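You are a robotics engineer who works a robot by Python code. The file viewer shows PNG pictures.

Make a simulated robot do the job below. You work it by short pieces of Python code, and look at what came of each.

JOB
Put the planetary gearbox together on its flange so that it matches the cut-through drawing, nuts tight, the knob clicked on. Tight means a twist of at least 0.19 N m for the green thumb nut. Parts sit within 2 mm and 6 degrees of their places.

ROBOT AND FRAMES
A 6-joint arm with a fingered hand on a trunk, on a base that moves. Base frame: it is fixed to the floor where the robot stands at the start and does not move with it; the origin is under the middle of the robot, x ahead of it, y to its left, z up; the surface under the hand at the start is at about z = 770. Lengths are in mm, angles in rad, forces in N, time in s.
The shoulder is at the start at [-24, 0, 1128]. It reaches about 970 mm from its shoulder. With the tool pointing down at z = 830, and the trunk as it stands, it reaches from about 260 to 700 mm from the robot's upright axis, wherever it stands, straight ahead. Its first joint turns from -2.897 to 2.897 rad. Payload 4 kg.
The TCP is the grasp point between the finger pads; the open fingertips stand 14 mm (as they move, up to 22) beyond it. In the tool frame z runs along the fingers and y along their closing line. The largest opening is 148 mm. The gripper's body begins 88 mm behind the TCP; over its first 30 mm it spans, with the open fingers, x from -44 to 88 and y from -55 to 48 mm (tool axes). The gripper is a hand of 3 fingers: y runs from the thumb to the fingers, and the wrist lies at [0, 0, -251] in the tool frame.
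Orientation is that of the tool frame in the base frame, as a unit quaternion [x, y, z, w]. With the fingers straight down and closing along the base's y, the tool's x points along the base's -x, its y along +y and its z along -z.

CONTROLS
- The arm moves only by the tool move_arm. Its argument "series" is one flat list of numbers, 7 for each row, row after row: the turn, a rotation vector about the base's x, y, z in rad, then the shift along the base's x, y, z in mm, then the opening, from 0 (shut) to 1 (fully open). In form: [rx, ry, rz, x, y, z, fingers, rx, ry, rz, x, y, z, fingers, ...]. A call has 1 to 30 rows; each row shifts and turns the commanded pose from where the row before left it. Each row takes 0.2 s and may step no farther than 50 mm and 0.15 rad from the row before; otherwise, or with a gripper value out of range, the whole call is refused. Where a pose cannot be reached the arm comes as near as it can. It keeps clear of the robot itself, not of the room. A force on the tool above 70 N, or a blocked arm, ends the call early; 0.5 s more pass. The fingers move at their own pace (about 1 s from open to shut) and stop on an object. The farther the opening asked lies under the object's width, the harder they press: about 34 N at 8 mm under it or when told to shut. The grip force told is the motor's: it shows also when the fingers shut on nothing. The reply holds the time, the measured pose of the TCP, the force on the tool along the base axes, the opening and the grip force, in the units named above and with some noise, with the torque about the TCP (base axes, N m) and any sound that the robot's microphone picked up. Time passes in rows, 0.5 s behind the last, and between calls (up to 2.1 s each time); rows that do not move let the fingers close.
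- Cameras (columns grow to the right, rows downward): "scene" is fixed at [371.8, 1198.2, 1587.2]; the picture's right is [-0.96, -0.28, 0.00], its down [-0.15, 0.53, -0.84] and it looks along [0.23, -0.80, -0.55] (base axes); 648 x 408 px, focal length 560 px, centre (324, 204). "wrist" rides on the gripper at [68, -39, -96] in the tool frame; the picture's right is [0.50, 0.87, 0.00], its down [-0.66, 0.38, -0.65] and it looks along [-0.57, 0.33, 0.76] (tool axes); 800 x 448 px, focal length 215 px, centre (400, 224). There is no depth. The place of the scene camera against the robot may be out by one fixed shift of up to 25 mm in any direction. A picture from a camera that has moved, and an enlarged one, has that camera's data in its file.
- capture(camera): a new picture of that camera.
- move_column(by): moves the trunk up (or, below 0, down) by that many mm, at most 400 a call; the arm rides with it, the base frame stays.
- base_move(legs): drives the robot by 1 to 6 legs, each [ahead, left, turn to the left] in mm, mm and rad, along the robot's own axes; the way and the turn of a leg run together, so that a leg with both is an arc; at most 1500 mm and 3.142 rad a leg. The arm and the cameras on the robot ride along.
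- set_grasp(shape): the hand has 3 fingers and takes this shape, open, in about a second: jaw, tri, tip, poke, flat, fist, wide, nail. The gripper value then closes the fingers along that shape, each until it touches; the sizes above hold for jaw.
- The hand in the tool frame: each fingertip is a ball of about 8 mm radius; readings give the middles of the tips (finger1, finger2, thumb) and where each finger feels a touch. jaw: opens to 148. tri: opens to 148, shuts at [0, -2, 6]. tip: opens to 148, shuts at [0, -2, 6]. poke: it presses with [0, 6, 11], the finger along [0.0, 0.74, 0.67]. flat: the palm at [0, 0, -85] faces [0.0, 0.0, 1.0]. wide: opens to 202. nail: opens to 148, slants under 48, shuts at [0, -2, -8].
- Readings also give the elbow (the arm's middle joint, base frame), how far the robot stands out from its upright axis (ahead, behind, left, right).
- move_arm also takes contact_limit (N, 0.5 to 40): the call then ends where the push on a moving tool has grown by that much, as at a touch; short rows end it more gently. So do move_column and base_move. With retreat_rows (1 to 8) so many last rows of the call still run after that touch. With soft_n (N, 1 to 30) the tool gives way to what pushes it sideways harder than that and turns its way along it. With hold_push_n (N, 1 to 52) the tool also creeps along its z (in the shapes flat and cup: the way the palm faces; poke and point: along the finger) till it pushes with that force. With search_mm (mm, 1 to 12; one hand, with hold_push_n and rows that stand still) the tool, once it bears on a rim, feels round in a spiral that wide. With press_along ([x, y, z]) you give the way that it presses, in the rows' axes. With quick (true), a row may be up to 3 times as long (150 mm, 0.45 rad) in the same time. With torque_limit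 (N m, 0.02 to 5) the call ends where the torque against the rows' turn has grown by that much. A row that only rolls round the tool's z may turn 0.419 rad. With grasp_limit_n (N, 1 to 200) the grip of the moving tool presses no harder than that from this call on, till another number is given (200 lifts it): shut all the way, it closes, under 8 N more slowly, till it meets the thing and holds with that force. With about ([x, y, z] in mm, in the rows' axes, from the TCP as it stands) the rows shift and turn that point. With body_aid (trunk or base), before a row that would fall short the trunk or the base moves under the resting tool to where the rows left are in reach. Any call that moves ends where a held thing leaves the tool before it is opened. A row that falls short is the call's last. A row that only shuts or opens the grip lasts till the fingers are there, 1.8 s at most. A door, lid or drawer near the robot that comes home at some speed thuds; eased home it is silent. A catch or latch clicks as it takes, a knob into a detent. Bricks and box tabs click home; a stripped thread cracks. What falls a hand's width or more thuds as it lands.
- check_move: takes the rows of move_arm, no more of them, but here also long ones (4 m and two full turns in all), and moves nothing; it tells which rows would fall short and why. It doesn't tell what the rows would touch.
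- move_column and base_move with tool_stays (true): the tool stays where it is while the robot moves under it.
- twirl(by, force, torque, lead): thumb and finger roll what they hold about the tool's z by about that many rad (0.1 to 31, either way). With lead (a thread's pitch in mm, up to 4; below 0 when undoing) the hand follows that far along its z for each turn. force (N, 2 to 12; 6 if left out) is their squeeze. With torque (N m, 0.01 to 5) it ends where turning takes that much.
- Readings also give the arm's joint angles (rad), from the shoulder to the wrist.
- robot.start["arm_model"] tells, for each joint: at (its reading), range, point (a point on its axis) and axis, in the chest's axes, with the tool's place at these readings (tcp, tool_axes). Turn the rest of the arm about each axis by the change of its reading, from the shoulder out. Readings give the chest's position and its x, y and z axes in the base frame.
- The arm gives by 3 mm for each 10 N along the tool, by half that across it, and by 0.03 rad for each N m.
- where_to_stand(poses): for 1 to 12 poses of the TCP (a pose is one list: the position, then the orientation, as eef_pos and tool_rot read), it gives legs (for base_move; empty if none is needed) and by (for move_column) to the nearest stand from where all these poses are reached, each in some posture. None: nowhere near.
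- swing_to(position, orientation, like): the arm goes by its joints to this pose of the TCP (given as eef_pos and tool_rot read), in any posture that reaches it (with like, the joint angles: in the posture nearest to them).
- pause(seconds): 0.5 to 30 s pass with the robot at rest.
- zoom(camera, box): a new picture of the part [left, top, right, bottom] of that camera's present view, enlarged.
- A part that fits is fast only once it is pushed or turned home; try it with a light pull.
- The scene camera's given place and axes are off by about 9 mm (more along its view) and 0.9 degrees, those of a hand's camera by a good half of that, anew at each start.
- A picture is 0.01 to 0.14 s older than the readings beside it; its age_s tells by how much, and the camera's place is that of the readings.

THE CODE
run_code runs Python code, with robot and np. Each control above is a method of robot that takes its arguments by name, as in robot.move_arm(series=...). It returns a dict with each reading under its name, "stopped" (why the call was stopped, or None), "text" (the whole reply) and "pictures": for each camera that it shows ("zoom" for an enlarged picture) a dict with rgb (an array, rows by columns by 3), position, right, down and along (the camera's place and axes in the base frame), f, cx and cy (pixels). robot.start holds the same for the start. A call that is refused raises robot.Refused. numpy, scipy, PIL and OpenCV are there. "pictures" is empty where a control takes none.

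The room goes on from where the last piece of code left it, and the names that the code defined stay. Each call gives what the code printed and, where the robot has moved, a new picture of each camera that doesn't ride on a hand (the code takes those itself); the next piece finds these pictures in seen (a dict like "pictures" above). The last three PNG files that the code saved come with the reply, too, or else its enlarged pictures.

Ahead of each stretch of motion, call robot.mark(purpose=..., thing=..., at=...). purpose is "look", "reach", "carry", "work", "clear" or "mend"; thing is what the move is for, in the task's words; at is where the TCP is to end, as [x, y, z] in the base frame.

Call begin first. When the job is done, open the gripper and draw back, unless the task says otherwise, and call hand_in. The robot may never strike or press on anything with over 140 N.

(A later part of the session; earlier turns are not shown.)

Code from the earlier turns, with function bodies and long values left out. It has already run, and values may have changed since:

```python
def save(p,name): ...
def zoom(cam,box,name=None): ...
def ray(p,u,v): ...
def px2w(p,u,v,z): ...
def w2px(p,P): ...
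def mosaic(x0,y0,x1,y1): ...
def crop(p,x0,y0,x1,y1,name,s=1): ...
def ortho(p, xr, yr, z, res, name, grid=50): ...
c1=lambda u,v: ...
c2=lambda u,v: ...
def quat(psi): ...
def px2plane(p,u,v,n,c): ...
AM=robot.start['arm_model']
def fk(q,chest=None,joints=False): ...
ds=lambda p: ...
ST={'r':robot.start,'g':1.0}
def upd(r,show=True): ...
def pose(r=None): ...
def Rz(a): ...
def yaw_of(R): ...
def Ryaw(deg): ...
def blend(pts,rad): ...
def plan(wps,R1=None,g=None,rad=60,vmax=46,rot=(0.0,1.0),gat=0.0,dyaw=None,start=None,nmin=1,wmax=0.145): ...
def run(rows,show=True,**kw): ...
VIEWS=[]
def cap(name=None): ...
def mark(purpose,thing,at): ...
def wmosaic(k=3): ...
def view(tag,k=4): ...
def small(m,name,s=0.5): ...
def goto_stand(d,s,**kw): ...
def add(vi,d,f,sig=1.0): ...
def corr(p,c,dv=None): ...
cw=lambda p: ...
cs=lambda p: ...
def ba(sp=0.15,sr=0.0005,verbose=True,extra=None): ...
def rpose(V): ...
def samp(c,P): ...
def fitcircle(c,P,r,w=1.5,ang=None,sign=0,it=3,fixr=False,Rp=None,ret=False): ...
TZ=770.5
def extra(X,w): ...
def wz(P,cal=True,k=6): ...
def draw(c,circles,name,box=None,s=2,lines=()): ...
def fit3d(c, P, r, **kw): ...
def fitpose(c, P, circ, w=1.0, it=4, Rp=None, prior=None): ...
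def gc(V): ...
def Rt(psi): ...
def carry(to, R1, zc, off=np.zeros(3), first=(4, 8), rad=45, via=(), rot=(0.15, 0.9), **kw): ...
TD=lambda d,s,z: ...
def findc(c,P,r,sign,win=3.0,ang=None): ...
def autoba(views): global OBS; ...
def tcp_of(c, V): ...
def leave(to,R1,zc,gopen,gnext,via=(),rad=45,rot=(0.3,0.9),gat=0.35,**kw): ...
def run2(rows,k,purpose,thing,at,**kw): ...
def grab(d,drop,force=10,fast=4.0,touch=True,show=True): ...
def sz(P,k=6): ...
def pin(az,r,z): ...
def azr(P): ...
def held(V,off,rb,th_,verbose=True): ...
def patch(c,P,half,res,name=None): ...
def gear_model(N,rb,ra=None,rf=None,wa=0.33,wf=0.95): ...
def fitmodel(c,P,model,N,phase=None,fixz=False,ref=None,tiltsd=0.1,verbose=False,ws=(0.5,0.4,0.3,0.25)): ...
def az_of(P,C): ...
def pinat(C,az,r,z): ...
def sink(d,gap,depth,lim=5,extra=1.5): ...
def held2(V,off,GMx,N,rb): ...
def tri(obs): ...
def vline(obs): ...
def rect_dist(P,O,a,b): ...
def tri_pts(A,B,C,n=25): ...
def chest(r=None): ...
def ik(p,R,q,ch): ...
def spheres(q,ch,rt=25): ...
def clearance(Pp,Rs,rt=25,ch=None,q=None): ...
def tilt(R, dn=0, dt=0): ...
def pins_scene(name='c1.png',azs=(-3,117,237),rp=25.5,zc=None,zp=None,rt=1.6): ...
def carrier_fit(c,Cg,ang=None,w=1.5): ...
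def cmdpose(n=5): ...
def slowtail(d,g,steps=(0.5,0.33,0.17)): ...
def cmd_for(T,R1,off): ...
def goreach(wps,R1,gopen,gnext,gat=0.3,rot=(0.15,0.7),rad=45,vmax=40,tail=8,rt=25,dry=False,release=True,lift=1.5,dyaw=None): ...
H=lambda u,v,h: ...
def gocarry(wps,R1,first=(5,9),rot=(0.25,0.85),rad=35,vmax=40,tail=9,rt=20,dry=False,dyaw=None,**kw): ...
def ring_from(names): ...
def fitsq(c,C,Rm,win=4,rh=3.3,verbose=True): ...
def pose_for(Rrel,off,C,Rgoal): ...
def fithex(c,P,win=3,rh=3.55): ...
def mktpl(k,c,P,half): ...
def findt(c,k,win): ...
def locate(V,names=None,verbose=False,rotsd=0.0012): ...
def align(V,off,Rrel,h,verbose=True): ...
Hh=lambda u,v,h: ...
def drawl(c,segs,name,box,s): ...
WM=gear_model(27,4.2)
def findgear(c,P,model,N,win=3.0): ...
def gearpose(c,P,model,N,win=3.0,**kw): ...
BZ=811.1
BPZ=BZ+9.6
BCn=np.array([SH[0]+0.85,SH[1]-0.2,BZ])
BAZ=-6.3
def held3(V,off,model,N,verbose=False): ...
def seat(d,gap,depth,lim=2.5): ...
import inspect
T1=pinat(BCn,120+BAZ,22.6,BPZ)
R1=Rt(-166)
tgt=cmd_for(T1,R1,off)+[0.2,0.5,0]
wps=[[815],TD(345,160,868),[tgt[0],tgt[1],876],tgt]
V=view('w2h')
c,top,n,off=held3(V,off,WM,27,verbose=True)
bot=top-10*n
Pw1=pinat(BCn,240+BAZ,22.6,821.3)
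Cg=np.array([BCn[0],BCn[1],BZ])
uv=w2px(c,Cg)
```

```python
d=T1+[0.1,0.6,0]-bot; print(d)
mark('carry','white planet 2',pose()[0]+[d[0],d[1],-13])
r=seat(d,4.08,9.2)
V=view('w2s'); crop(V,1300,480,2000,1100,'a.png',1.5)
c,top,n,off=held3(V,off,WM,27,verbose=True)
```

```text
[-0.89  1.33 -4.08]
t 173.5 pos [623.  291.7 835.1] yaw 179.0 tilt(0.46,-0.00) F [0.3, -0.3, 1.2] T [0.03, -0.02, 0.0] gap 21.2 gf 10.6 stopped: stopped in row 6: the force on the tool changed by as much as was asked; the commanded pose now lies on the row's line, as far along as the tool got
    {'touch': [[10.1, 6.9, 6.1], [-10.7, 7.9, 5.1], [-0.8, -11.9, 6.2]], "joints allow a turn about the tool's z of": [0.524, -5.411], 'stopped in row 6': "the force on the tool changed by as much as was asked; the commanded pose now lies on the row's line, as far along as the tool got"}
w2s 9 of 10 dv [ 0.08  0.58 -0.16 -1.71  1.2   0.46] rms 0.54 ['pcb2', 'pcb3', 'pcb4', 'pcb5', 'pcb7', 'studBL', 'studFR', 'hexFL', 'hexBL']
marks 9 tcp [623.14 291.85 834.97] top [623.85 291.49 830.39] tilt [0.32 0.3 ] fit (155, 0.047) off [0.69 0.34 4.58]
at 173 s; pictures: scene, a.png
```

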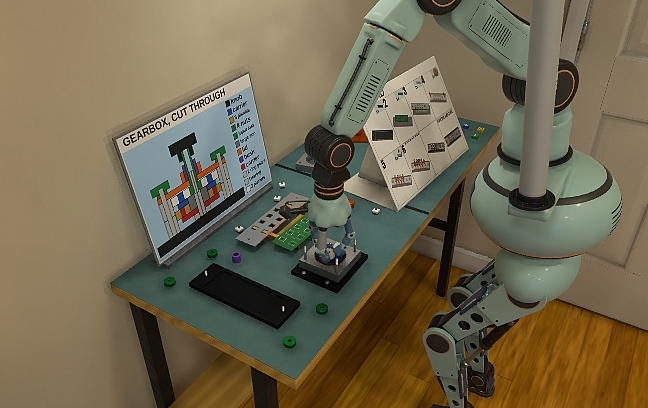

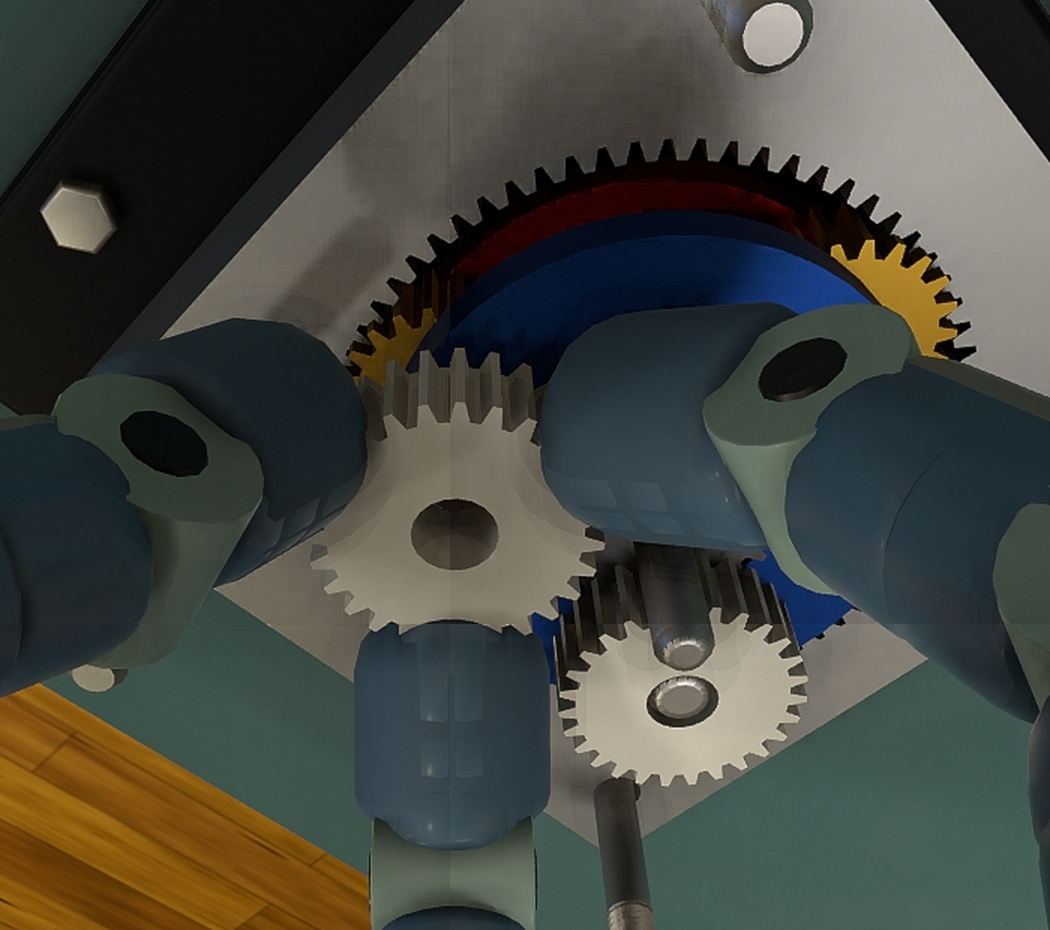

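```python
mw=gearpose(c,Pw1,WM,27,win=2); print(mw)
print(findc(c,np.r_[mw[0][:2],820.7],2.0,0,win=1))
cf=fitcircle(c,Cg,30,w=1.5,ang=np.arange(-15,100,2.),fixr=True); print(cf)
print('cmd',cmdpose(5),pose()[0])
# pin 2 from the carrier centre and planet 1
v=(mw[0]-cf[0])*[1,1,0]; print(np.linalg.norm(v),az_of(mw[0],cf[0]))
P2=cf[0]+Rz(np.radians(-120))@(v/np.linalg.norm(v)*22.5); print(P2, P2-top)
```

```text
(array([609.49, 253.67, 821.18]), array([-0.37, -0.11]), np.float64(6.61498943922661), 235, 0.051)
(array([609.84, 253.11, 820.7 ]), 2.4, 0.65, 0.025)
(array([626.64, 267.87, 811.1 ]), 30.0, 0.83)
cmd [622.39 290.94 833.83] [623.  291.7 835.1]
22.262105989044652 234.7873413723495
[622.87 290.06 811.1 ] [ -0.97  -1.44 -19.29]
at 173 s; pictures: scene
```

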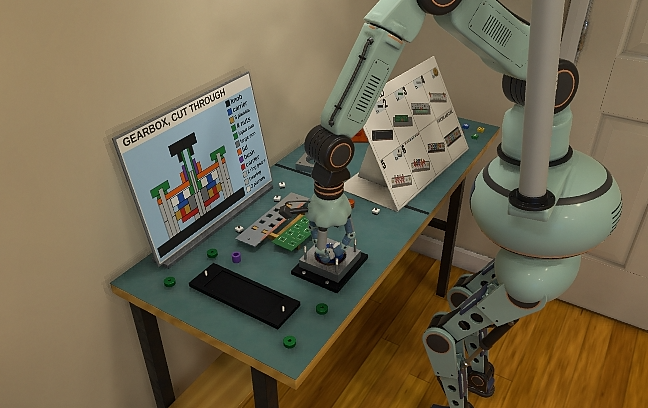

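```python
g=ST['g']
mark('carry','white planet 2',[622.3,290.4,826.5])
r=run([[0,0,0,-0.4,-0.6,1.3,g],[0,0,0,-0.3,-0.6,0,g],[0,0,0,0,0,-1,g],[0,0,0,0,0,-1.5,g]]+[[0,0,0,0,0,-2.1,g]]*3,contact_limit=2.5)
V=view('w2s2'); crop(V,1300,480,2000,1100,'a.png',1.5)
c,top,n,off=held3(V,off,WM,27,verbose=True)
```

```text
t 175.3 pos [620.9 290.  827. ] yaw 179.0 tilt(0.34,-0.12) F [-0.4, -0.3, -0.3] T [0.04, -0.01, 0.03] gap 21.2 gf 9.9 stopped: None
    {'touch': [[10.9, 7.5, 6.4], [-12.0, 6.6, 5.1], [-0.3, -11.8, 5.4]], "joints allow a turn about the tool's z of": [0.524, -5.411]}
w2s2 10 of 11 dv [-0.8   0.8  -0.23  0.27  0.5  -0.43] rms 0.62 ['pcb2', 'pcb3', 'pcb4', 'pcb5', 'pcb7', 'studFL', 'studBL', 'studFR', 'hexFL', 'hexBL']
marks 10 tcp [621.42 289.91 826.59] top [622.18 289.57 821.92] tilt [0.1  0.13] fit (158, 0.034) off [0.74 0.32 4.68]
at 175 s; pictures: scene, a.png
```

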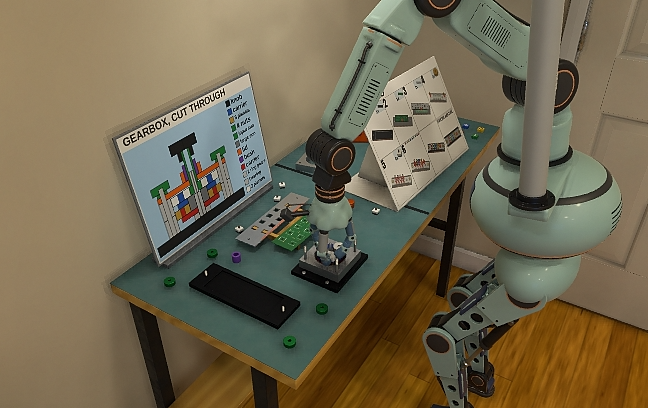

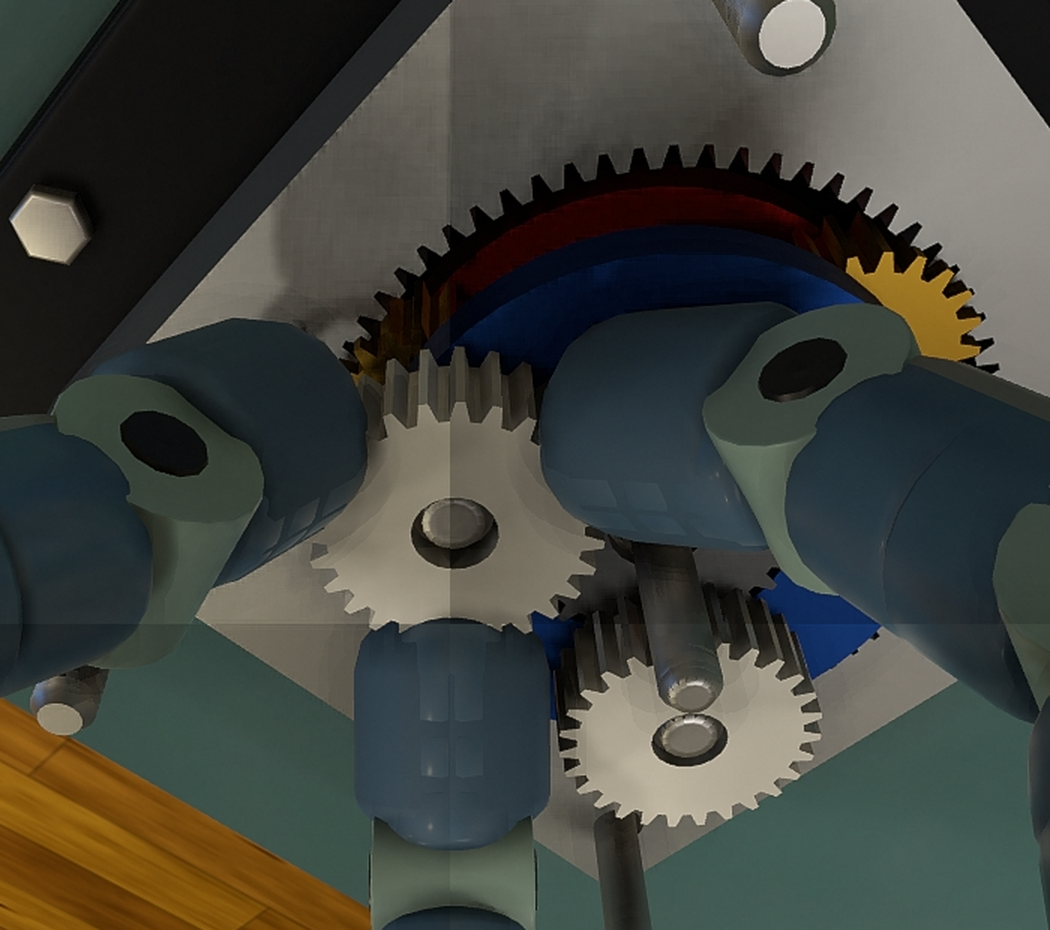

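```python
Vs={v['tag']:v for v in VIEWS}
print(list(Vs))
cA=cw(Vs['w2']); cB=cw(Vs['ctx'])
for nm,cc,uv,z in [('knob',cA,(906,672),792.5),('knob',cw(Vs['w2g']),(915,704),792.5),('knob',cB,(1413,697),792.5),('w3',cB,(1292,703),780.5)]:
    print(nm,ds(px2w(cc,uv[0]*2,uv[1]*2,z)))
W3=TD(352.5,-72.5,TZ+10)
q0=np.array(ST['r']['joint angles'])
for psi in (-200,-180,-160,-140,-120,-100):
    R1=Rt(psi); print(psi,end=' ')
    P_=[TD(310,170,875),TD(330,60,875),TD(350,-40,865),TD(352.5,-72.5,830),TD(352.5,-72.5,785)]
    clearance(P_,[R1]*5,rt=26)
```

```text
['start', 'left', 'over_bearing', 'bearing_pre', 'bearing_pre2', 'bearing_touch', 'bearing_grip', 'nail_open', 'nail_pre', 'nail_touch', 'nail_grip', 'bearing_over', 'bearing_down', 'bearing_down2', 'red_pre', 'red_low', 'red_grip', 'red_over', 'red_mid', 'red_down', 'gold1_pre', 'gold1_grip', 'gold1_over', 'gold1_down', 'gold1_down2', 'gold1_up', 'gold1_down3', 'gold2_pre', 'gold2_grip', 'gold2_lift', 'gold2_over', 'gold2_in', 'gold2_in2', 'gold3_pre', 'gold3_grip', 'gold3_over', 'gold3_in', 'gold3_in2', 'sun_pre', 'sun_grip', 'sun_over', 'sun_down', 'ring1_high', 'ring1_low', 'ring1_lift', 'ring1_lift2', 'ring1_over', 'ring1_tips', 'ring1_down', 'ring1_down2', 'blue_pre', 'blue_low', 'blue_grip', 'blue_lift', 'blue_over', 'blue_down', 'blue_down2', 'white1_pre', 'white1_grip', 'white1_over', 'white1_down', 'ctx', 'w2', 'w2g', 'w2h', 'w2s', 'w2s2']
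knob (419.0, -45.0)
knob (418.7, -36.5)
knob (407.7, -40.6)
w3 (345.7, -65.2)
-200 {'card': (66.0, 'block', 0), 'gusset': (45.4, 'finger', 1), 'wall': (29.1, 'camera', 4), 'board': (40.2, 'camera', 0)} ikerr 0.0 q min [-1.78  1.22  0.    1.41 -0.36  0.2   0.03] max [-1.31  1.45  0.    1.56 -0.26  0.31  0.57]
-180 {'card': (66.0, 'block', 0), 'gusset': (54.1, 'finger', 1), 'wall': (39.5, 'camera', 4), 'board': (49.8, 'camera', 0)} ikerr 0.0 q min [-1.78  1.22  0.    1.41 -0.36  0.2   5.96] max [-1.31  1.45  0.    1.56 -0.26  0.31  6.5 ]
-160 {'card': (66.0, 'block', 0), 'gusset': (70.4, 'finger', 1), 'wall': (59.2, 'camera', 4), 'board': (69.3, 'camera', 0)} ikerr 0.0 q min [-1.78  1.22  0.    1.41 -0.36  0.2   5.61] max [-1.31  1.45  0.    1.56 -0.26  0.31  6.15]
-140 {'card': (66.0, 'block', 0), 'gusset': (80.5, 'finger', 1), 'wall': (68.3, 'finger', 3), 'board': (67.1, 'finger', 0)} ikerr 0.0 q min [-1.77  1.22  0.    1.41 -0.36  0.2   5.27] max [-1.31  1.45  0.    1.56 -0.26  0.31  5.8 ]
-120 {'card': (66.0, 'block', 0), 'gusset': (62.3, 'finger', 1), 'wall': (74.9, 'finger', 4), 'board': (72.1, 'finger', 0)} ikerr 0.0 q min [-1.77  1.22  0.    1.41 -0.36  0.2   4.92] max [-1.31  1.45  0.    1.56 -0.26  0.31  5.45]
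-100 {'card': (66.0, 'block', 0), 'gusset': (48.8, 'finger', 1), 'wall': (87.1, 'finger', 3), 'board': (84.3, 'finger', 0)} ikerr 0.0 q min [-1.77  1.22  0.    1.41 -0.36  0.2   4.57] max [-1.31  1.45  0.    1.56 -0.26  0.31  5.11]
at 175 s; pictures: none, as the robot has not moved
```

```python
tgt=[W3[0]+0.3,W3[1]+0.5,807]
for psi in (-180,-160,-140):
    al=goreach([[880],TD(320,170,880),TD(345,20,875),np.r_[tgt[:2],860],tgt],Rt(psi),29,35,gat=0.25,rot=(0.2,0.8),rt=26,vmax=44,dry=True)
print(robot.check_move(series=[float(x) for x in np.array(al).ravel()])['text'][:600])
```

```text
{'card': (69.2, 'block', 9), 'gusset': (57.4, 'finger', 12), 'wall': (39.3, 'camera', 17), 'board': (39.2, 'camera', 11)} ikerr 0.0 q min [-2.46  1.18  0.    1.43 -0.52  0.17  5.97] max [-1.31  1.41  0.    1.7  -0.26  0.3   7.08]
22 [(89.2, 442.3, 828), (89.4, 442.1, 841), (96.2, 434.1, 868), (122.0, 403.6, 880), (149.7, 370.9, 880), (177.4, 338.2, 880), (205.2, 305.4, 880), (232.9, 272.7, 880), (260.7, 240.0, 880), (288.4, 207.3, 880), (312.5, 171.9, 880), (326.3, 131.4, 879), (333.5, 89.1, 877), (340.4, 46.8, 876), (345.9, 4.4, 872), (349.8, -37.7, 865), (352.2, -66.3, 844), (352.7, -71.8, 823), (352.7, -71.9, 815)]
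{'card': (69.2, 'block', 9), 'gusset': (67.1, 'finger', 12), 'wall': (59.0, 'camera', 17), 'board': (52.1, 'camera', 11)} ikerr 0.0 q min [-2.46  1.18  0.    1.43 -0.52  0.17  5.62] max [-1.31  1.41  0.    1.7  -0.26  0.3   7.08]
22 [(89.2, 442.3, 828), (89.4, 442.1, 841), (96.2, 434.1, 868), (122.0, 403.6, 880), (149.7, 370.9, 880), (177.4, 338.2, 880), (205.2, 305.4, 880), (232.9, 272.7, 880), (260.7, 240.0, 880), (288.4, 207.3, 880), (312.5, 171.9, 880), (326.3, 131.4, 879), (333.5, 89.1, 877), (340.4, 46.8, 876), (345.9, 4.4, 872), (349.8, -37.7, 865), (352.2, -66.3, 844), (352.7, -71.8, 823), (352.7, -71.9, 815)]
{'card': (69.2, 'block', 9), 'gusset': (77.5, 'finger', 11), 'wall': (68.2, 'finger', 19), 'board': (66.5, 'finger', 10)} ikerr 0.0 q min [-2.46  1.18  0.    1.43 -0.52  0.17  5.27] max [-1.31  1.41  0.    1.7  -0.26  0.3   7.08]
22 [(89.2, 442.3, 828), (89.4, 442.1, 841), (96.2, 434.1, 868), (122.0, 403.6, 880), (149.7, 370.9, 880), (177.4, 338.2, 880), (205.2, 305.4, 880), (232.9, 272.7, 880), (260.7, 240.0, 880), (288.4, 207.3, 880), (312.5, 171.9, 880), (326.3, 131.4, 879), (333.5, 89.1, 877), (340.4, 46.8, 876), (345.9, 4.4, 872), (349.8, -37.7, 865), (352.2, -66.3, 844), (352.7, -71.8, 823), (352.7, -71.9, 815)]
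every row is in reach
fingertips at the last pose, as now bent (base frame): [[760.0, -277.0, 801.0], [731.0, -290.0, 802.0], [735.0, -259.0, 801.0]]
at 175 s; pictures: scene
```

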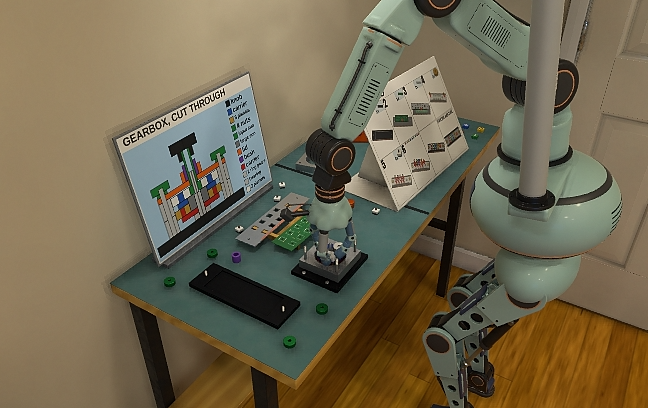

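```python
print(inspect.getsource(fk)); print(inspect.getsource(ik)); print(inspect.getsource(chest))
import types
used=set()
def names(co):
    s=set(co.co_names)
    for k in co.co_consts:
        if isinstance(k,types.CodeType): s|=names(k)
    return s
for n,f in list(globals().items()):
    if isinstance(f,types.FunctionType) and f.__globals__ is globals(): used|=names(f.__code__)
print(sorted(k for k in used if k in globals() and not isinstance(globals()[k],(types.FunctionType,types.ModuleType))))
print(robot.start['arm_model'])
```

```text
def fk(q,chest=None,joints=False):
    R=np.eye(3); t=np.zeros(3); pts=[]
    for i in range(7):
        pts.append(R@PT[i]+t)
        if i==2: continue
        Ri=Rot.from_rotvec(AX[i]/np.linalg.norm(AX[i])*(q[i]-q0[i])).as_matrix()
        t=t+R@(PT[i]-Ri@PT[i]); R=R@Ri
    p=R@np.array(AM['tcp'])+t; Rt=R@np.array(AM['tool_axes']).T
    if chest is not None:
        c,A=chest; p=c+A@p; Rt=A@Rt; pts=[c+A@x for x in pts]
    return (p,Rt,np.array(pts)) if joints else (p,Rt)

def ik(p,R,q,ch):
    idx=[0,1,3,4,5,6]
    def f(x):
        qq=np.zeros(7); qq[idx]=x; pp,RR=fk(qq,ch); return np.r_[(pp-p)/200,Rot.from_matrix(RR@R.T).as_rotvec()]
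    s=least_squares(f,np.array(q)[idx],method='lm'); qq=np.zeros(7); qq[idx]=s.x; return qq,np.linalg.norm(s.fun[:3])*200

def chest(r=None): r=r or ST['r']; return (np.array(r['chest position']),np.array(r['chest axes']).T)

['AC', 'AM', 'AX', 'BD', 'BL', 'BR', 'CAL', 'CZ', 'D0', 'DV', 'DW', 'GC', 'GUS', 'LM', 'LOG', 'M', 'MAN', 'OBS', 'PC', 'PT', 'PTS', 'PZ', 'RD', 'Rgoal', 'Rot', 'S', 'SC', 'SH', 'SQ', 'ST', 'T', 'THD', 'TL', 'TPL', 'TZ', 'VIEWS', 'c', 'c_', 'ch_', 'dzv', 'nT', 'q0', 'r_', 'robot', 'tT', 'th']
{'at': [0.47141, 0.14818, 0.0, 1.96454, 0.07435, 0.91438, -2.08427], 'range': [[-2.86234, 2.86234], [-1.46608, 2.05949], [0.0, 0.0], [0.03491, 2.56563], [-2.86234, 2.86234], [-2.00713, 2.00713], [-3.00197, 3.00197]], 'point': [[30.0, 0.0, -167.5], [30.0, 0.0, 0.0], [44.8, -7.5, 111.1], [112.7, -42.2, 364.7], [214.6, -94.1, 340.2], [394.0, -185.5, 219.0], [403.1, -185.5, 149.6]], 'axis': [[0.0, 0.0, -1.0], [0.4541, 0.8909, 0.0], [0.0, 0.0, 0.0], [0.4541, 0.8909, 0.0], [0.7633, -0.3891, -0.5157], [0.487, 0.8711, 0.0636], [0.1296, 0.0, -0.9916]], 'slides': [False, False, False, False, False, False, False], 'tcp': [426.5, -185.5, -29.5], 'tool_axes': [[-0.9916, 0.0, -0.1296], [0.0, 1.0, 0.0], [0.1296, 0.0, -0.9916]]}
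at 175 s; pictures: none, as the robot has not moved
```

```python
q0=np.array(AM['at'])
print(fk(np.array(ST['r']['joint angles']),chest())[0],pose()[0])
for psi in (-180,-160,-140):
    al=goreach([[880],TD(320,170,880),TD(345,20,875),np.r_[tgt[:2],860],tgt],Rt(psi),29,35,gat=0.25,rot=(0.2,0.8),rt=26,vmax=44,dry=True)
```

```text
[622.34 291.31 826.67] [620.9 290.  827. ]
{'card': (69.2, 'block', 9), 'gusset': (57.4, 'finger', 12), 'wall': (39.3, 'camera', 17), 'board': (39.2, 'camera', 11)} ikerr 0.0 q min [-1.    0.57  0.    1.61 -0.22  0.54  1.38] max [0.15 0.8  0.   1.88 0.03 0.68 2.5 ]
22 [(89.2, 442.3, 828), (89.4, 442.1, 841), (96.2, 434.1, 868), (122.0, 403.6, 880), (149.7, 370.9, 880), (177.4, 338.2, 880), (205.2, 305.4, 880), (232.9, 272.7, 880), (260.7, 240.0, 880), (288.4, 207.3, 880), (312.5, 171.9, 880), (326.3, 131.4, 879), (333.5, 89.1, 877), (340.4, 46.8, 876), (345.9, 4.4, 872), (349.8, -37.7, 865), (352.2, -66.3, 844), (352.7, -71.8, 823), (352.7, -71.9, 815)]
{'card': (69.2, 'block', 9), 'gusset': (67.1, 'finger', 12), 'wall': (59.0, 'camera', 17), 'board': (52.1, 'camera', 11)} ikerr 0.0 q min [-1.    0.57  0.    1.61 -0.22  0.54  1.03] max [0.15 0.8  0.   1.88 0.03 0.68 2.5 ]
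22 [(89.2, 442.3, 828), (89.4, 442.1, 841), (96.2, 434.1, 868), (122.0, 403.6, 880), (149.7, 370.9, 880), (177.4, 338.2, 880), (205.2, 305.4, 880), (232.9, 272.7, 880), (260.7, 240.0, 880), (288.4, 207.3, 880), (312.5, 171.9, 880), (326.3, 131.4, 879), (333.5, 89.1, 877), (340.4, 46.8, 876), (345.9, 4.4, 872), (349.8, -37.7, 865), (352.2, -66.3, 844), (352.7, -71.8, 823), (352.7, -71.9, 815)]
{'card': (69.2, 'block', 9), 'gusset': (77.5, 'finger', 11), 'wall': (68.2, 'finger', 19), 'board': (66.5, 'finger', 10)} ikerr 0.0 q min [-1.    0.57  0.    1.61 -0.22  0.54  0.69] max [0.15 0.8  0.   1.88 0.03 0.68 2.5 ]
22 [(89.2, 442.3, 828), (89.4, 442.1, 841), (96.2, 434.1, 868), (122.0, 403.6, 880), (149.7, 370.9, 880), (177.4, 338.2, 880), (205.2, 305.4, 880), (232.9, 272.7, 880), (260.7, 240.0, 880), (288.4, 207.3, 880), (312.5, 171.9, 880), (326.3, 131.4, 879), (333.5, 89.1, 877), (340.4, 46.8, 876), (345.9, 4.4, 872), (349.8, -37.7, 865), (352.2, -66.3, 844), (352.7, -71.8, 823), (352.7, -71.9, 815)]
at 175 s; pictures: scene
```

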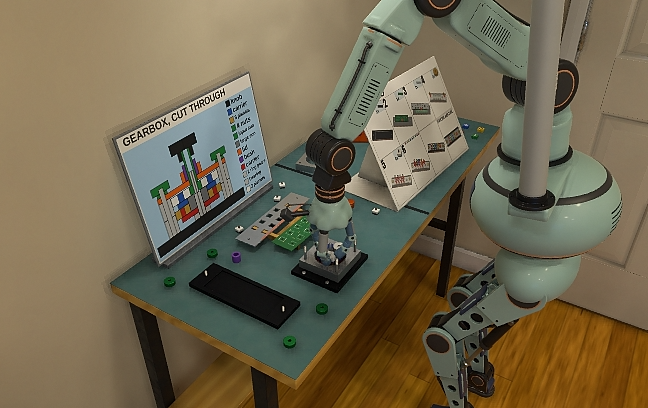

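```python
mark('reach','white planet 3',tgt)
r=goreach([[880],TD(320,170,880),TD(345,20,875),np.r_[tgt[:2],860],tgt],Rt(-164),29,35,gat=0.25,rot=(0.2,0.8),rt=26,vmax=44)
V=view('w3'); small(V,'a.png',0.5)
m=gearpose(cw(V),W3,WM,27,win=5); print(m); d=m[0]-gc(V); print('d',d,ds(m[0]))
```

```text
{'card': (69.2, 'block', 9), 'gusset': (64.7, 'finger', 12), 'wall': (54.5, 'camera', 19), 'board': (48.8, 'camera', 11)} ikerr 0.0 q min [-1.    0.57  0.    1.61 -0.22  0.54  1.1 ] max [0.15 0.8  0.   1.88 0.03 0.68 2.5 ]
t 180.8 pos [ 742.  -274.9  806.8] yaw -179.4 tilt(-0.23,0.23) F [0.3, 0.0, -0.2] T [0.01, -0.01, 0.0] gap 33.8 gf 0.1 stopped: None
    {"joints allow a turn about the tool's z of": [1.92, -4.014]}
(array([ 739.24, -277.65,  781.24]), array([-0.05,  0.22]), np.float64(3.4211653650810385), 213, 0.048)
d [ -3.65  -2.18 -26.21] (350.9, -74.8)
at 181 s; pictures: scene, a.png
```

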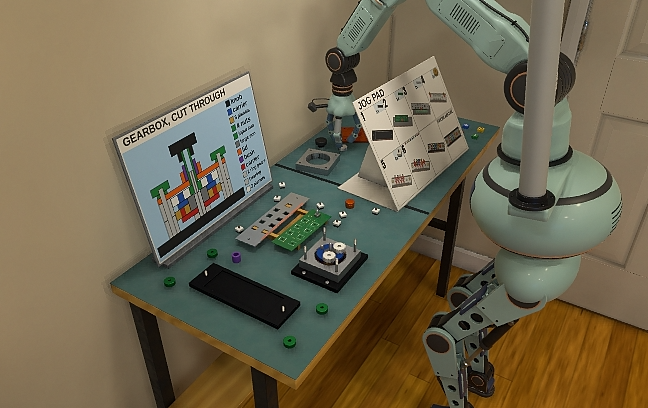

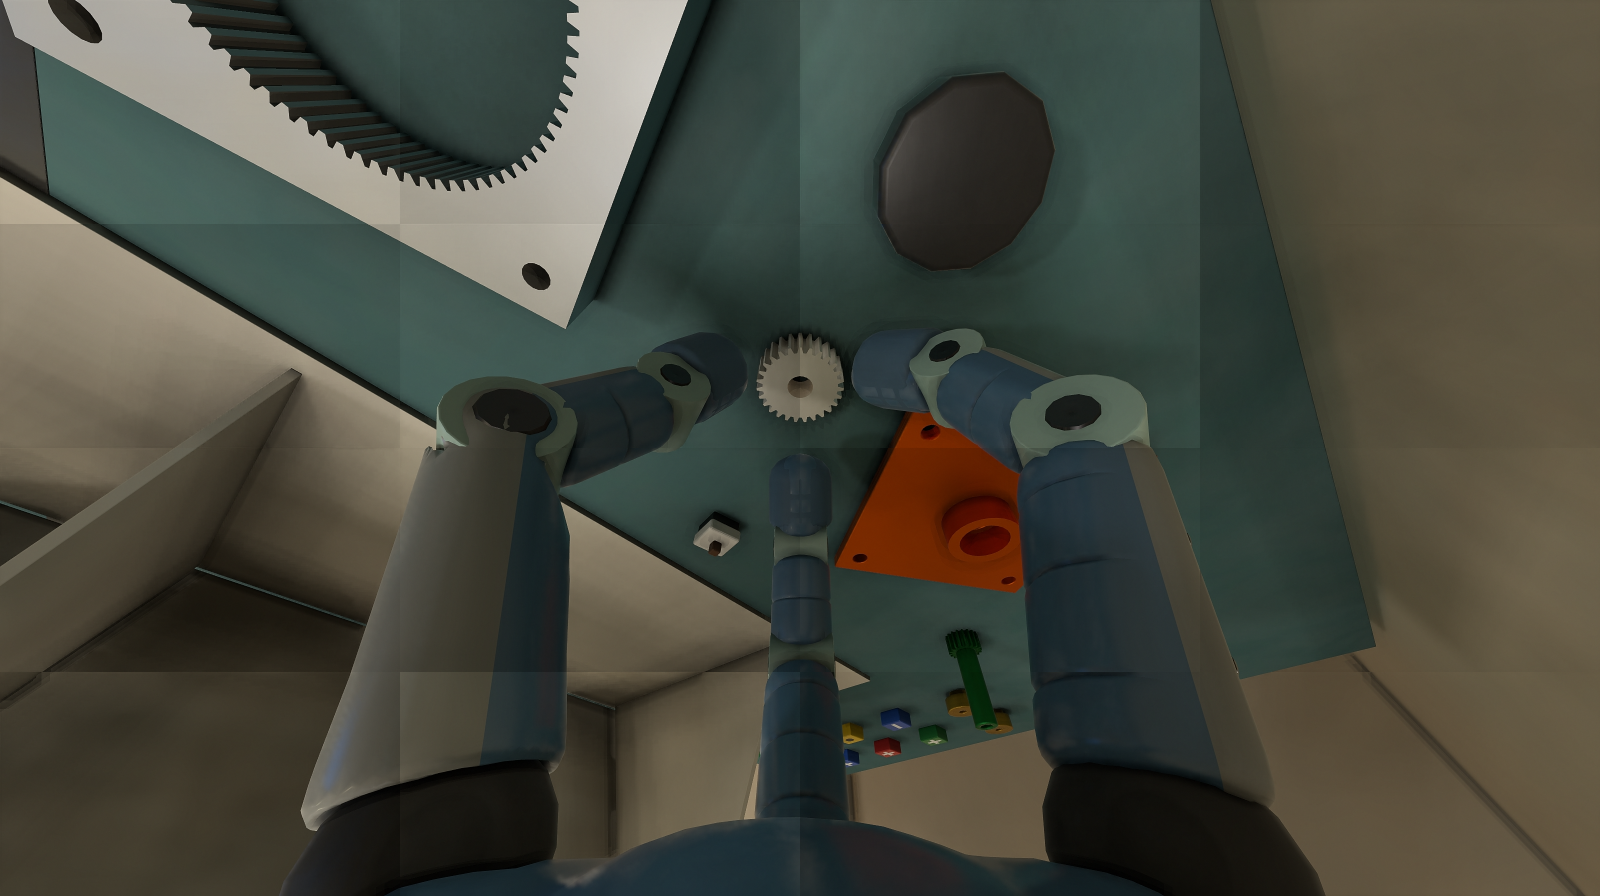

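```python
pc=cmdpose(5); print(pc,rpose(V)[0])
d2=d+0.5*(rpose(V)[0]-pc)*[1,1,0]
mark('reach','white planet 3',[m[0][0],m[0][1],785.5])
r=grab(d2,-d[2]-4.7,10)
V=view('w3g'); small(V,'a.png',0.5)
c=cw(V); p,R=rpose(V); m=gearpose(c,m[0],WM,27); off=R.T@(m[0]-p); print(m,off)
```

```text
[ 741.73 -275.26  807.13] [ 741.69 -275.98  807.45]
t 182.9 pos [ 737.9 -276.7  783.9] yaw -179.4 tilt(-0.12,0.23) F [-1.0, -0.1, 0.3] T [-0.03, 0.0, 0.0] gap 34.5 gf 0.1 stopped: stopped in row 8: the force on the tool changed by as much as was asked; the commanded pose now lies on the row's line, as far along as the tool got
    {"joints allow a turn about the tool's z of": [1.92, -4.014], 'stopped in row 8': "the force on the tool changed by as much as was asked; the commanded pose now lies on the row's line, as far along as the tool got"}
t 184.3 pos [ 738.  -276.6  783.9] yaw -179.4 tilt(-0.23,0.23) F [-0.8, 0.0, 0.3] T [0.03, -0.01, -0.02] gap 21.4 gf 9.9 stopped: None
    {'mean force': [-0.06, 0.01, 0.38], 'touch': [[12.3, 7.1, 5.0], [-11.1, 7.3, 6.2], [-0.2, -12.2, 5.4]], "joints allow a turn about the tool's z of": [1.92, -4.014]}
[[12.3, 7.1, 5.0], [-11.1, 7.3, 6.2], [-0.2, -12.2, 5.4]] [[15.7, 10.3, 5.2], [-15.8, 9.3, 6.8], [0.0, -17.1, 4.7]]
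(array([ 739.2 , -277.66,  781.13]), array([-0.59, -0.44]), np.float64(5.465313698911574), 129, 0.048) [0.82 1.05 4.79]
at 184 s; pictures: scene, a.png
```

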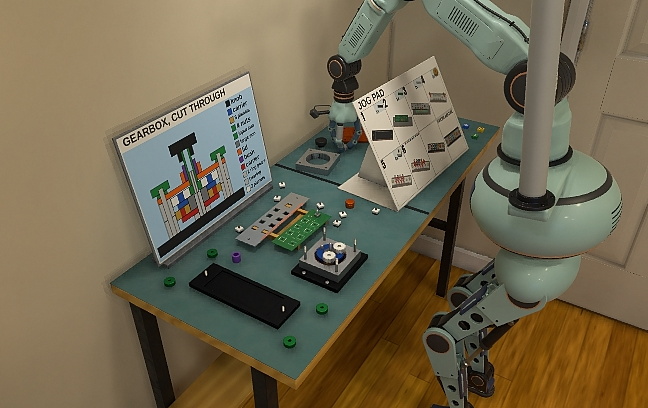

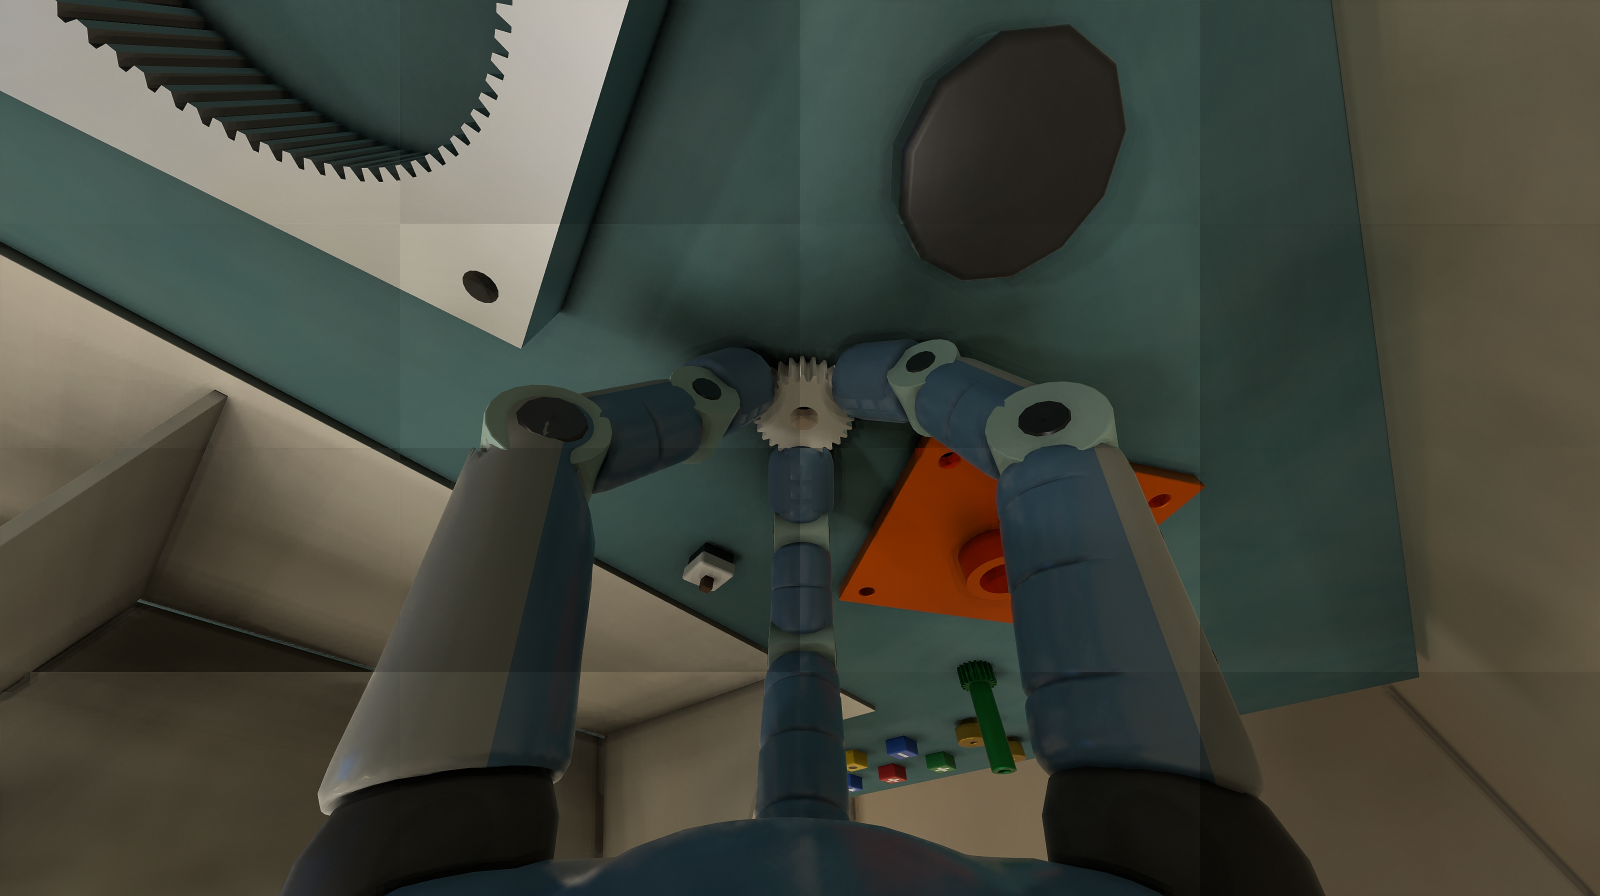

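```python
BCn=np.array([626.6,267.7,BZ]); BAZ=-5.0
T1=pinat(BCn,BAZ,22.5,BPZ); R1=Rt(-155)
tgt=cmd_for(T1,R1,off)+[0.2,0.5,0]; tgt[2]=BPZ+3+10+off[2]
print(T1,tgt)
wps=[[862],TD(345,20,875),TD(320,170,880),[tgt[0],tgt[1],878],tgt]
al=gocarry(wps,R1,rot=(0.3,0.85),vmax=44,dry=True)
mark('carry','white planet 3',tgt-[0,0,12])
r=run(al)
V=view('w3h'); small(V,'a.png',0.5)
c,top,n,off=held3(V,off,WM,27,verbose=True)
bot=top-10*n; print('bot',bot,'to pin',T1-bot); print('cmd',cmdpose(5))
ms=[gearpose(c,pinat(BCn,az+BAZ,22.5,821.3),WM,27,win=2) for az in (120,240)]; print(ms)
crop(V,1250,480,2050,1150,'b.png',1.5)
```

```text
[647.72 259.95 820.7 ] [647.43 259.99 838.49]
{'card': (71.5, 'block', 9), 'gusset': (65.2, 'finger', 6), 'wall': (56.2, 'camera', 0), 'board': (50.9, 'camera', 7)} ikerr 0.0 q min [-0.92  0.59  0.    1.61 -0.19  0.57  1.1 ] max [0.16 0.82 0.   1.85 0.04 0.69 2.2 ]
22 [(350.0, -75.0, 800), (350.0, -75.0, 814), (349.9, -72.5, 844), (348.1, -38.7, 867), (345.5, 4.5, 873), (340.3, 47.7, 876), (333.2, 90.8, 877), (326.0, 133.8, 879), (312.7, 175.2, 880), (287.6, 210.9, 880), (260.5, 245.1, 879), (233.4, 279.3, 879), (206.2, 313.5, 879), (179.1, 347.8, 879), (152.0, 382.0, 878), (129.4, 410.5, 874), (121.9, 419.9, 855), (121.7, 420.2, 847)]
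t 189.1 pos [647.8 262.3 837.2] yaw -170.2 tilt(0.23,0.02) F [0.1, 0.2, -0.9] T [-0.01, -0.01, -0.02] gap 22.1 gf 10.2 stopped: None
    {'touch': [[11.4, 6.3, 4.0], [-10.7, 6.9, 4.8], [-0.3, -11.9, 6.1]], "joints allow a turn about the tool's z of": [0.698, -5.236]}
w3h 12 of 12 dv [ 0.21 -0.21 -0.22  0.36 -0.44 -1.63] rms 0.58 ['pcb1', 'pcb2', 'pcb3', 'pcb4', 'pcb5', 'pcb7', 'panelR', 'studFR', 'studBR', 'shaft', 'hexFL', 'hexBL']
marks 12 tcp [648.77 260.76 838.52] top [650.31 260.31 833.89] tilt [0.8  1.23] fit (154, 0.047) off [1.44 0.7  4.62]
bot [650.17 260.1  823.9 ] to pin [-2.45 -0.15 -3.2 ]
cmd [647.58 260.04 838.1 ]
code44:37: RuntimeWarning: All-NaN slice encountered
  return x[:3],np.degrees(Rot.from_rotvec([x[3],x[4],0]).as_matrix()[:2,2]),np.degrees(x[5])%(360/N),int(ok.sum()),round(float(np.nanmedian(np.abs(res))),3)
[(array([624.  , 289.94, 821.3 ]), array([ 0., -0.]), np.float64(4.756028200897446), 0, nan), (array([609.24, 253.18, 821.06]), array([-0.26, -0.1 ]), np.float64(7.228956771712228), 170, 0.049)]
at 189 s; pictures: scene, a.png, b.png
```

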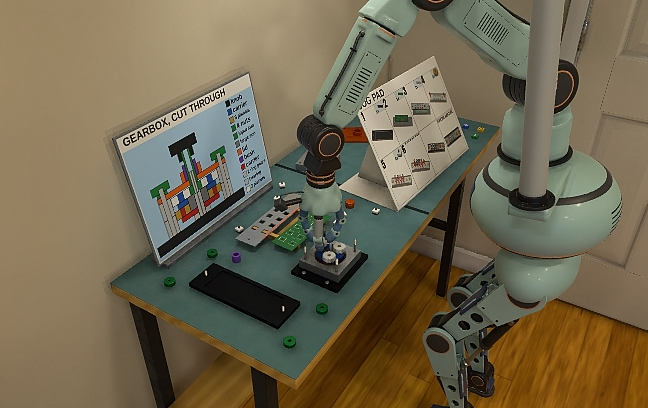

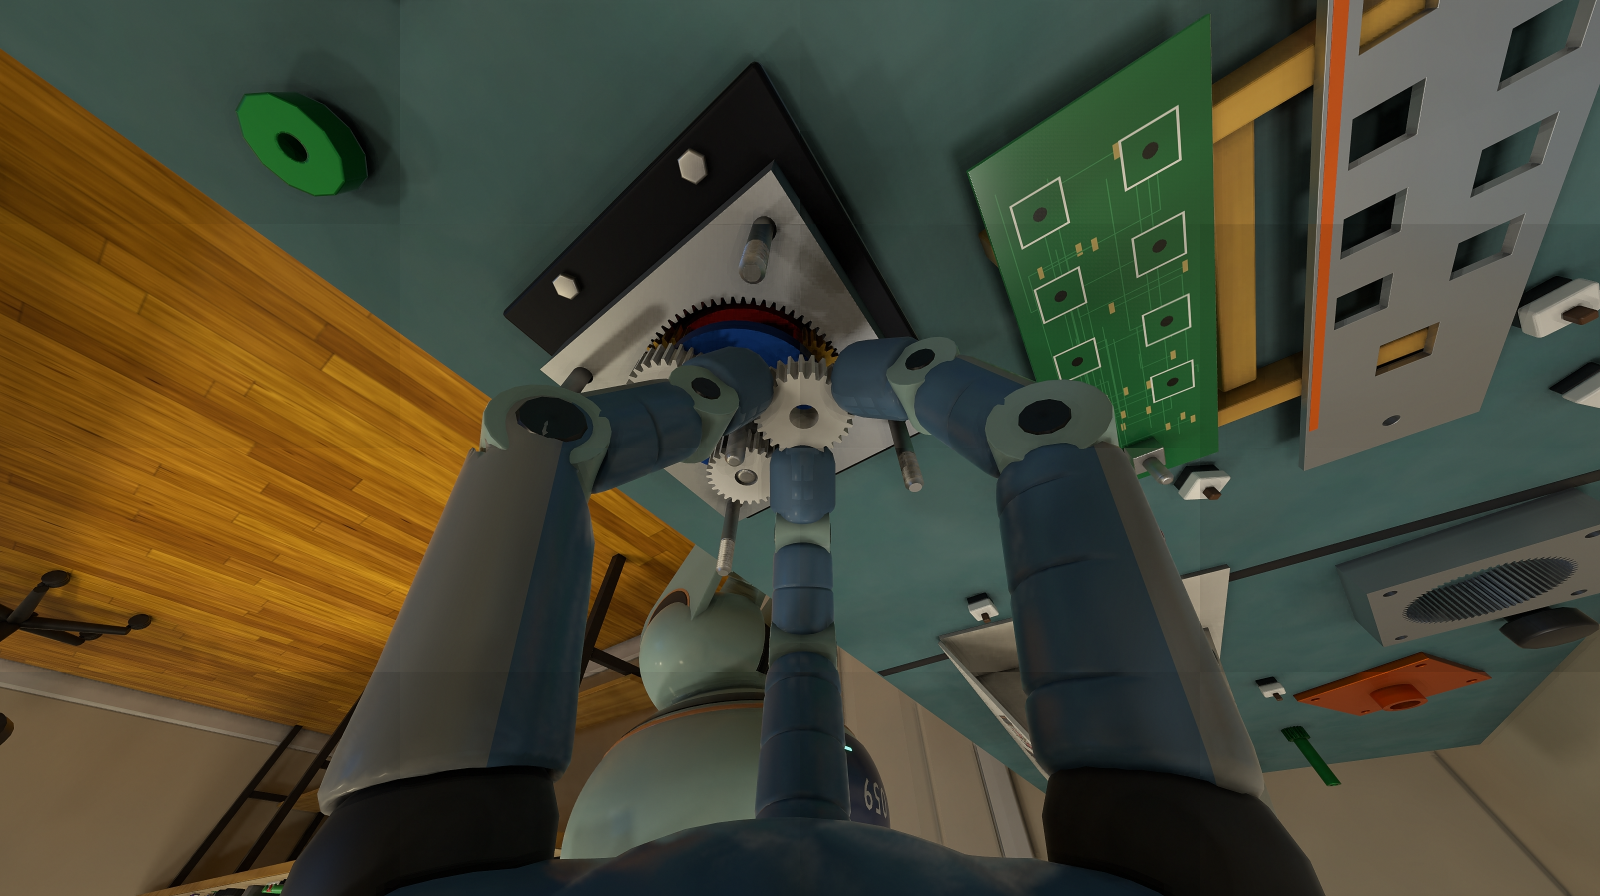

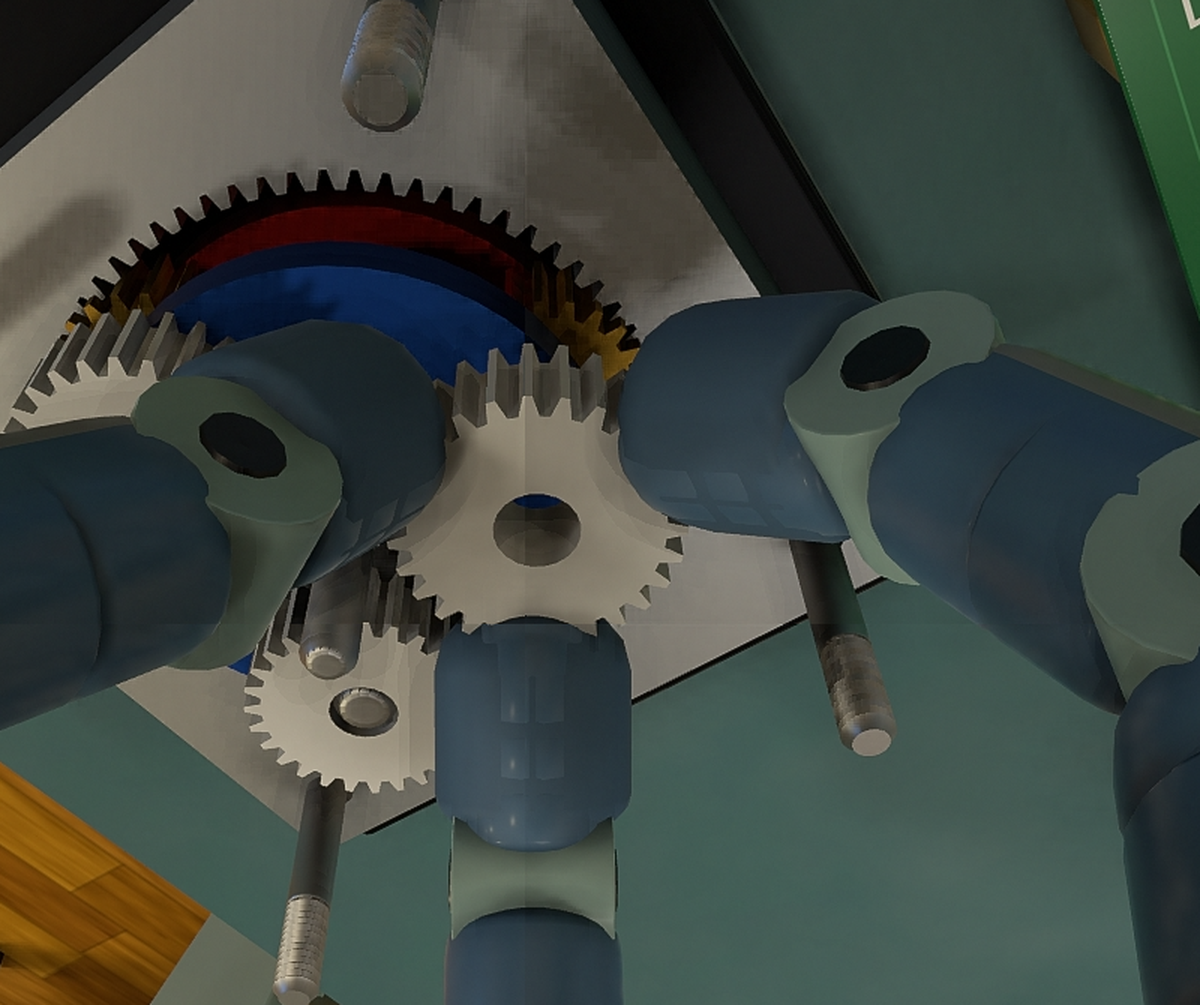

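```python
cf=fitcircle(c,Cg,30,w=1.5,ang=np.arange(5,70,1.5),fixr=True); print(cf)
pin1=findc(c,np.r_[ms[1][0][:2],820.7],2.0,0,win=1); print(pin1)
print(findc(c,np.r_[ms[1][0][:2],821.1],3.0,0,win=1))
# last view of planet 2's pin
cc,_=locate(Vs['w2s2']); print(findc(cc,[622.7,290.0,820.7],2.0,0,win=1.5),gearpose(cc,Pw1,WM,27,win=2)[0],fitcircle(cc,Cg,30,w=1.5,ang=np.arange(-15,100,2.),fixr=True))
for C_ in ([626.3,267.4,BZ],[626.6,267.7,BZ]):
    v=(ms[1][0]-C_)*[1,1,0]; print(np.linalg.norm(v),az_of(ms[1][0],np.array(C_)),C_+Rz(np.radians(120))@(v/np.linalg.norm(v)*22.5))
```

```text
(array([626.3 , 267.55, 811.1 ]), 30.0, 1.0)
(array([610.1 , 254.05, 820.7 ]), 2.41, 0.62, 0.024)
(array([609.95, 253.37, 821.1 ]), 3.24, 0.64, 0.039)
(array([623.4 , 288.58, 820.7 ]), 2.22, 0.54, 0.03) [609.26 253.24 821.04] (array([626.32, 267.63, 811.1 ]), 30.0, 0.76)
22.208714595437744 234.95810121485863 [647.42 259.63 811.1 ]
22.631269244204244 235.0553369999716 [647.73 259.97 811.1 ]
at 189 s; pictures: none, as the robot has not moved
```

```python
mark('carry','white planet 3',[645.6,260.2,828])
r=seat([-2.25,-0.1],3.2,7.0)
V=view('w3s'); crop(V,1250,480,2050,1150,'a.png',1.5)
c,top,n,off=held3(V,off,WM,27,verbose=True)
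```

```text
t 190.7 pos [645.5 259.2 827.8] yaw -170.2 tilt(0.23,0.02) F [-0.6, 0.2, 0.3] T [0.02, -0.02, 0.0] gap 22.7 gf 10.0 stopped: None
    {'touch': [[12.0, 7.5, 5.0], [-11.1, 7.0, 5.0], [-0.4, -11.9, 5.0]], "joints allow a turn about the tool's z of": [0.698, -5.236]}
w3s 13 of 13 dv [-0.43  0.78  0.86  0.83 -0.35 -0.47] rms 0.73 ['pcb1', 'pcb2', 'pcb3', 'pcb4', 'pcb5', 'pcb7', 'panelR', 'studBL', 'studFR', 'studBR', 'shaft', 'hexFL', 'hexBL']
marks 13 tcp [646.18 260.27 827.71] top [647.49 259.63 823.23] tilt [0.43 1.93] fit (147, 0.032) off [1.18 0.85 4.49]
at 191 s; pictures: scene, a.png
```

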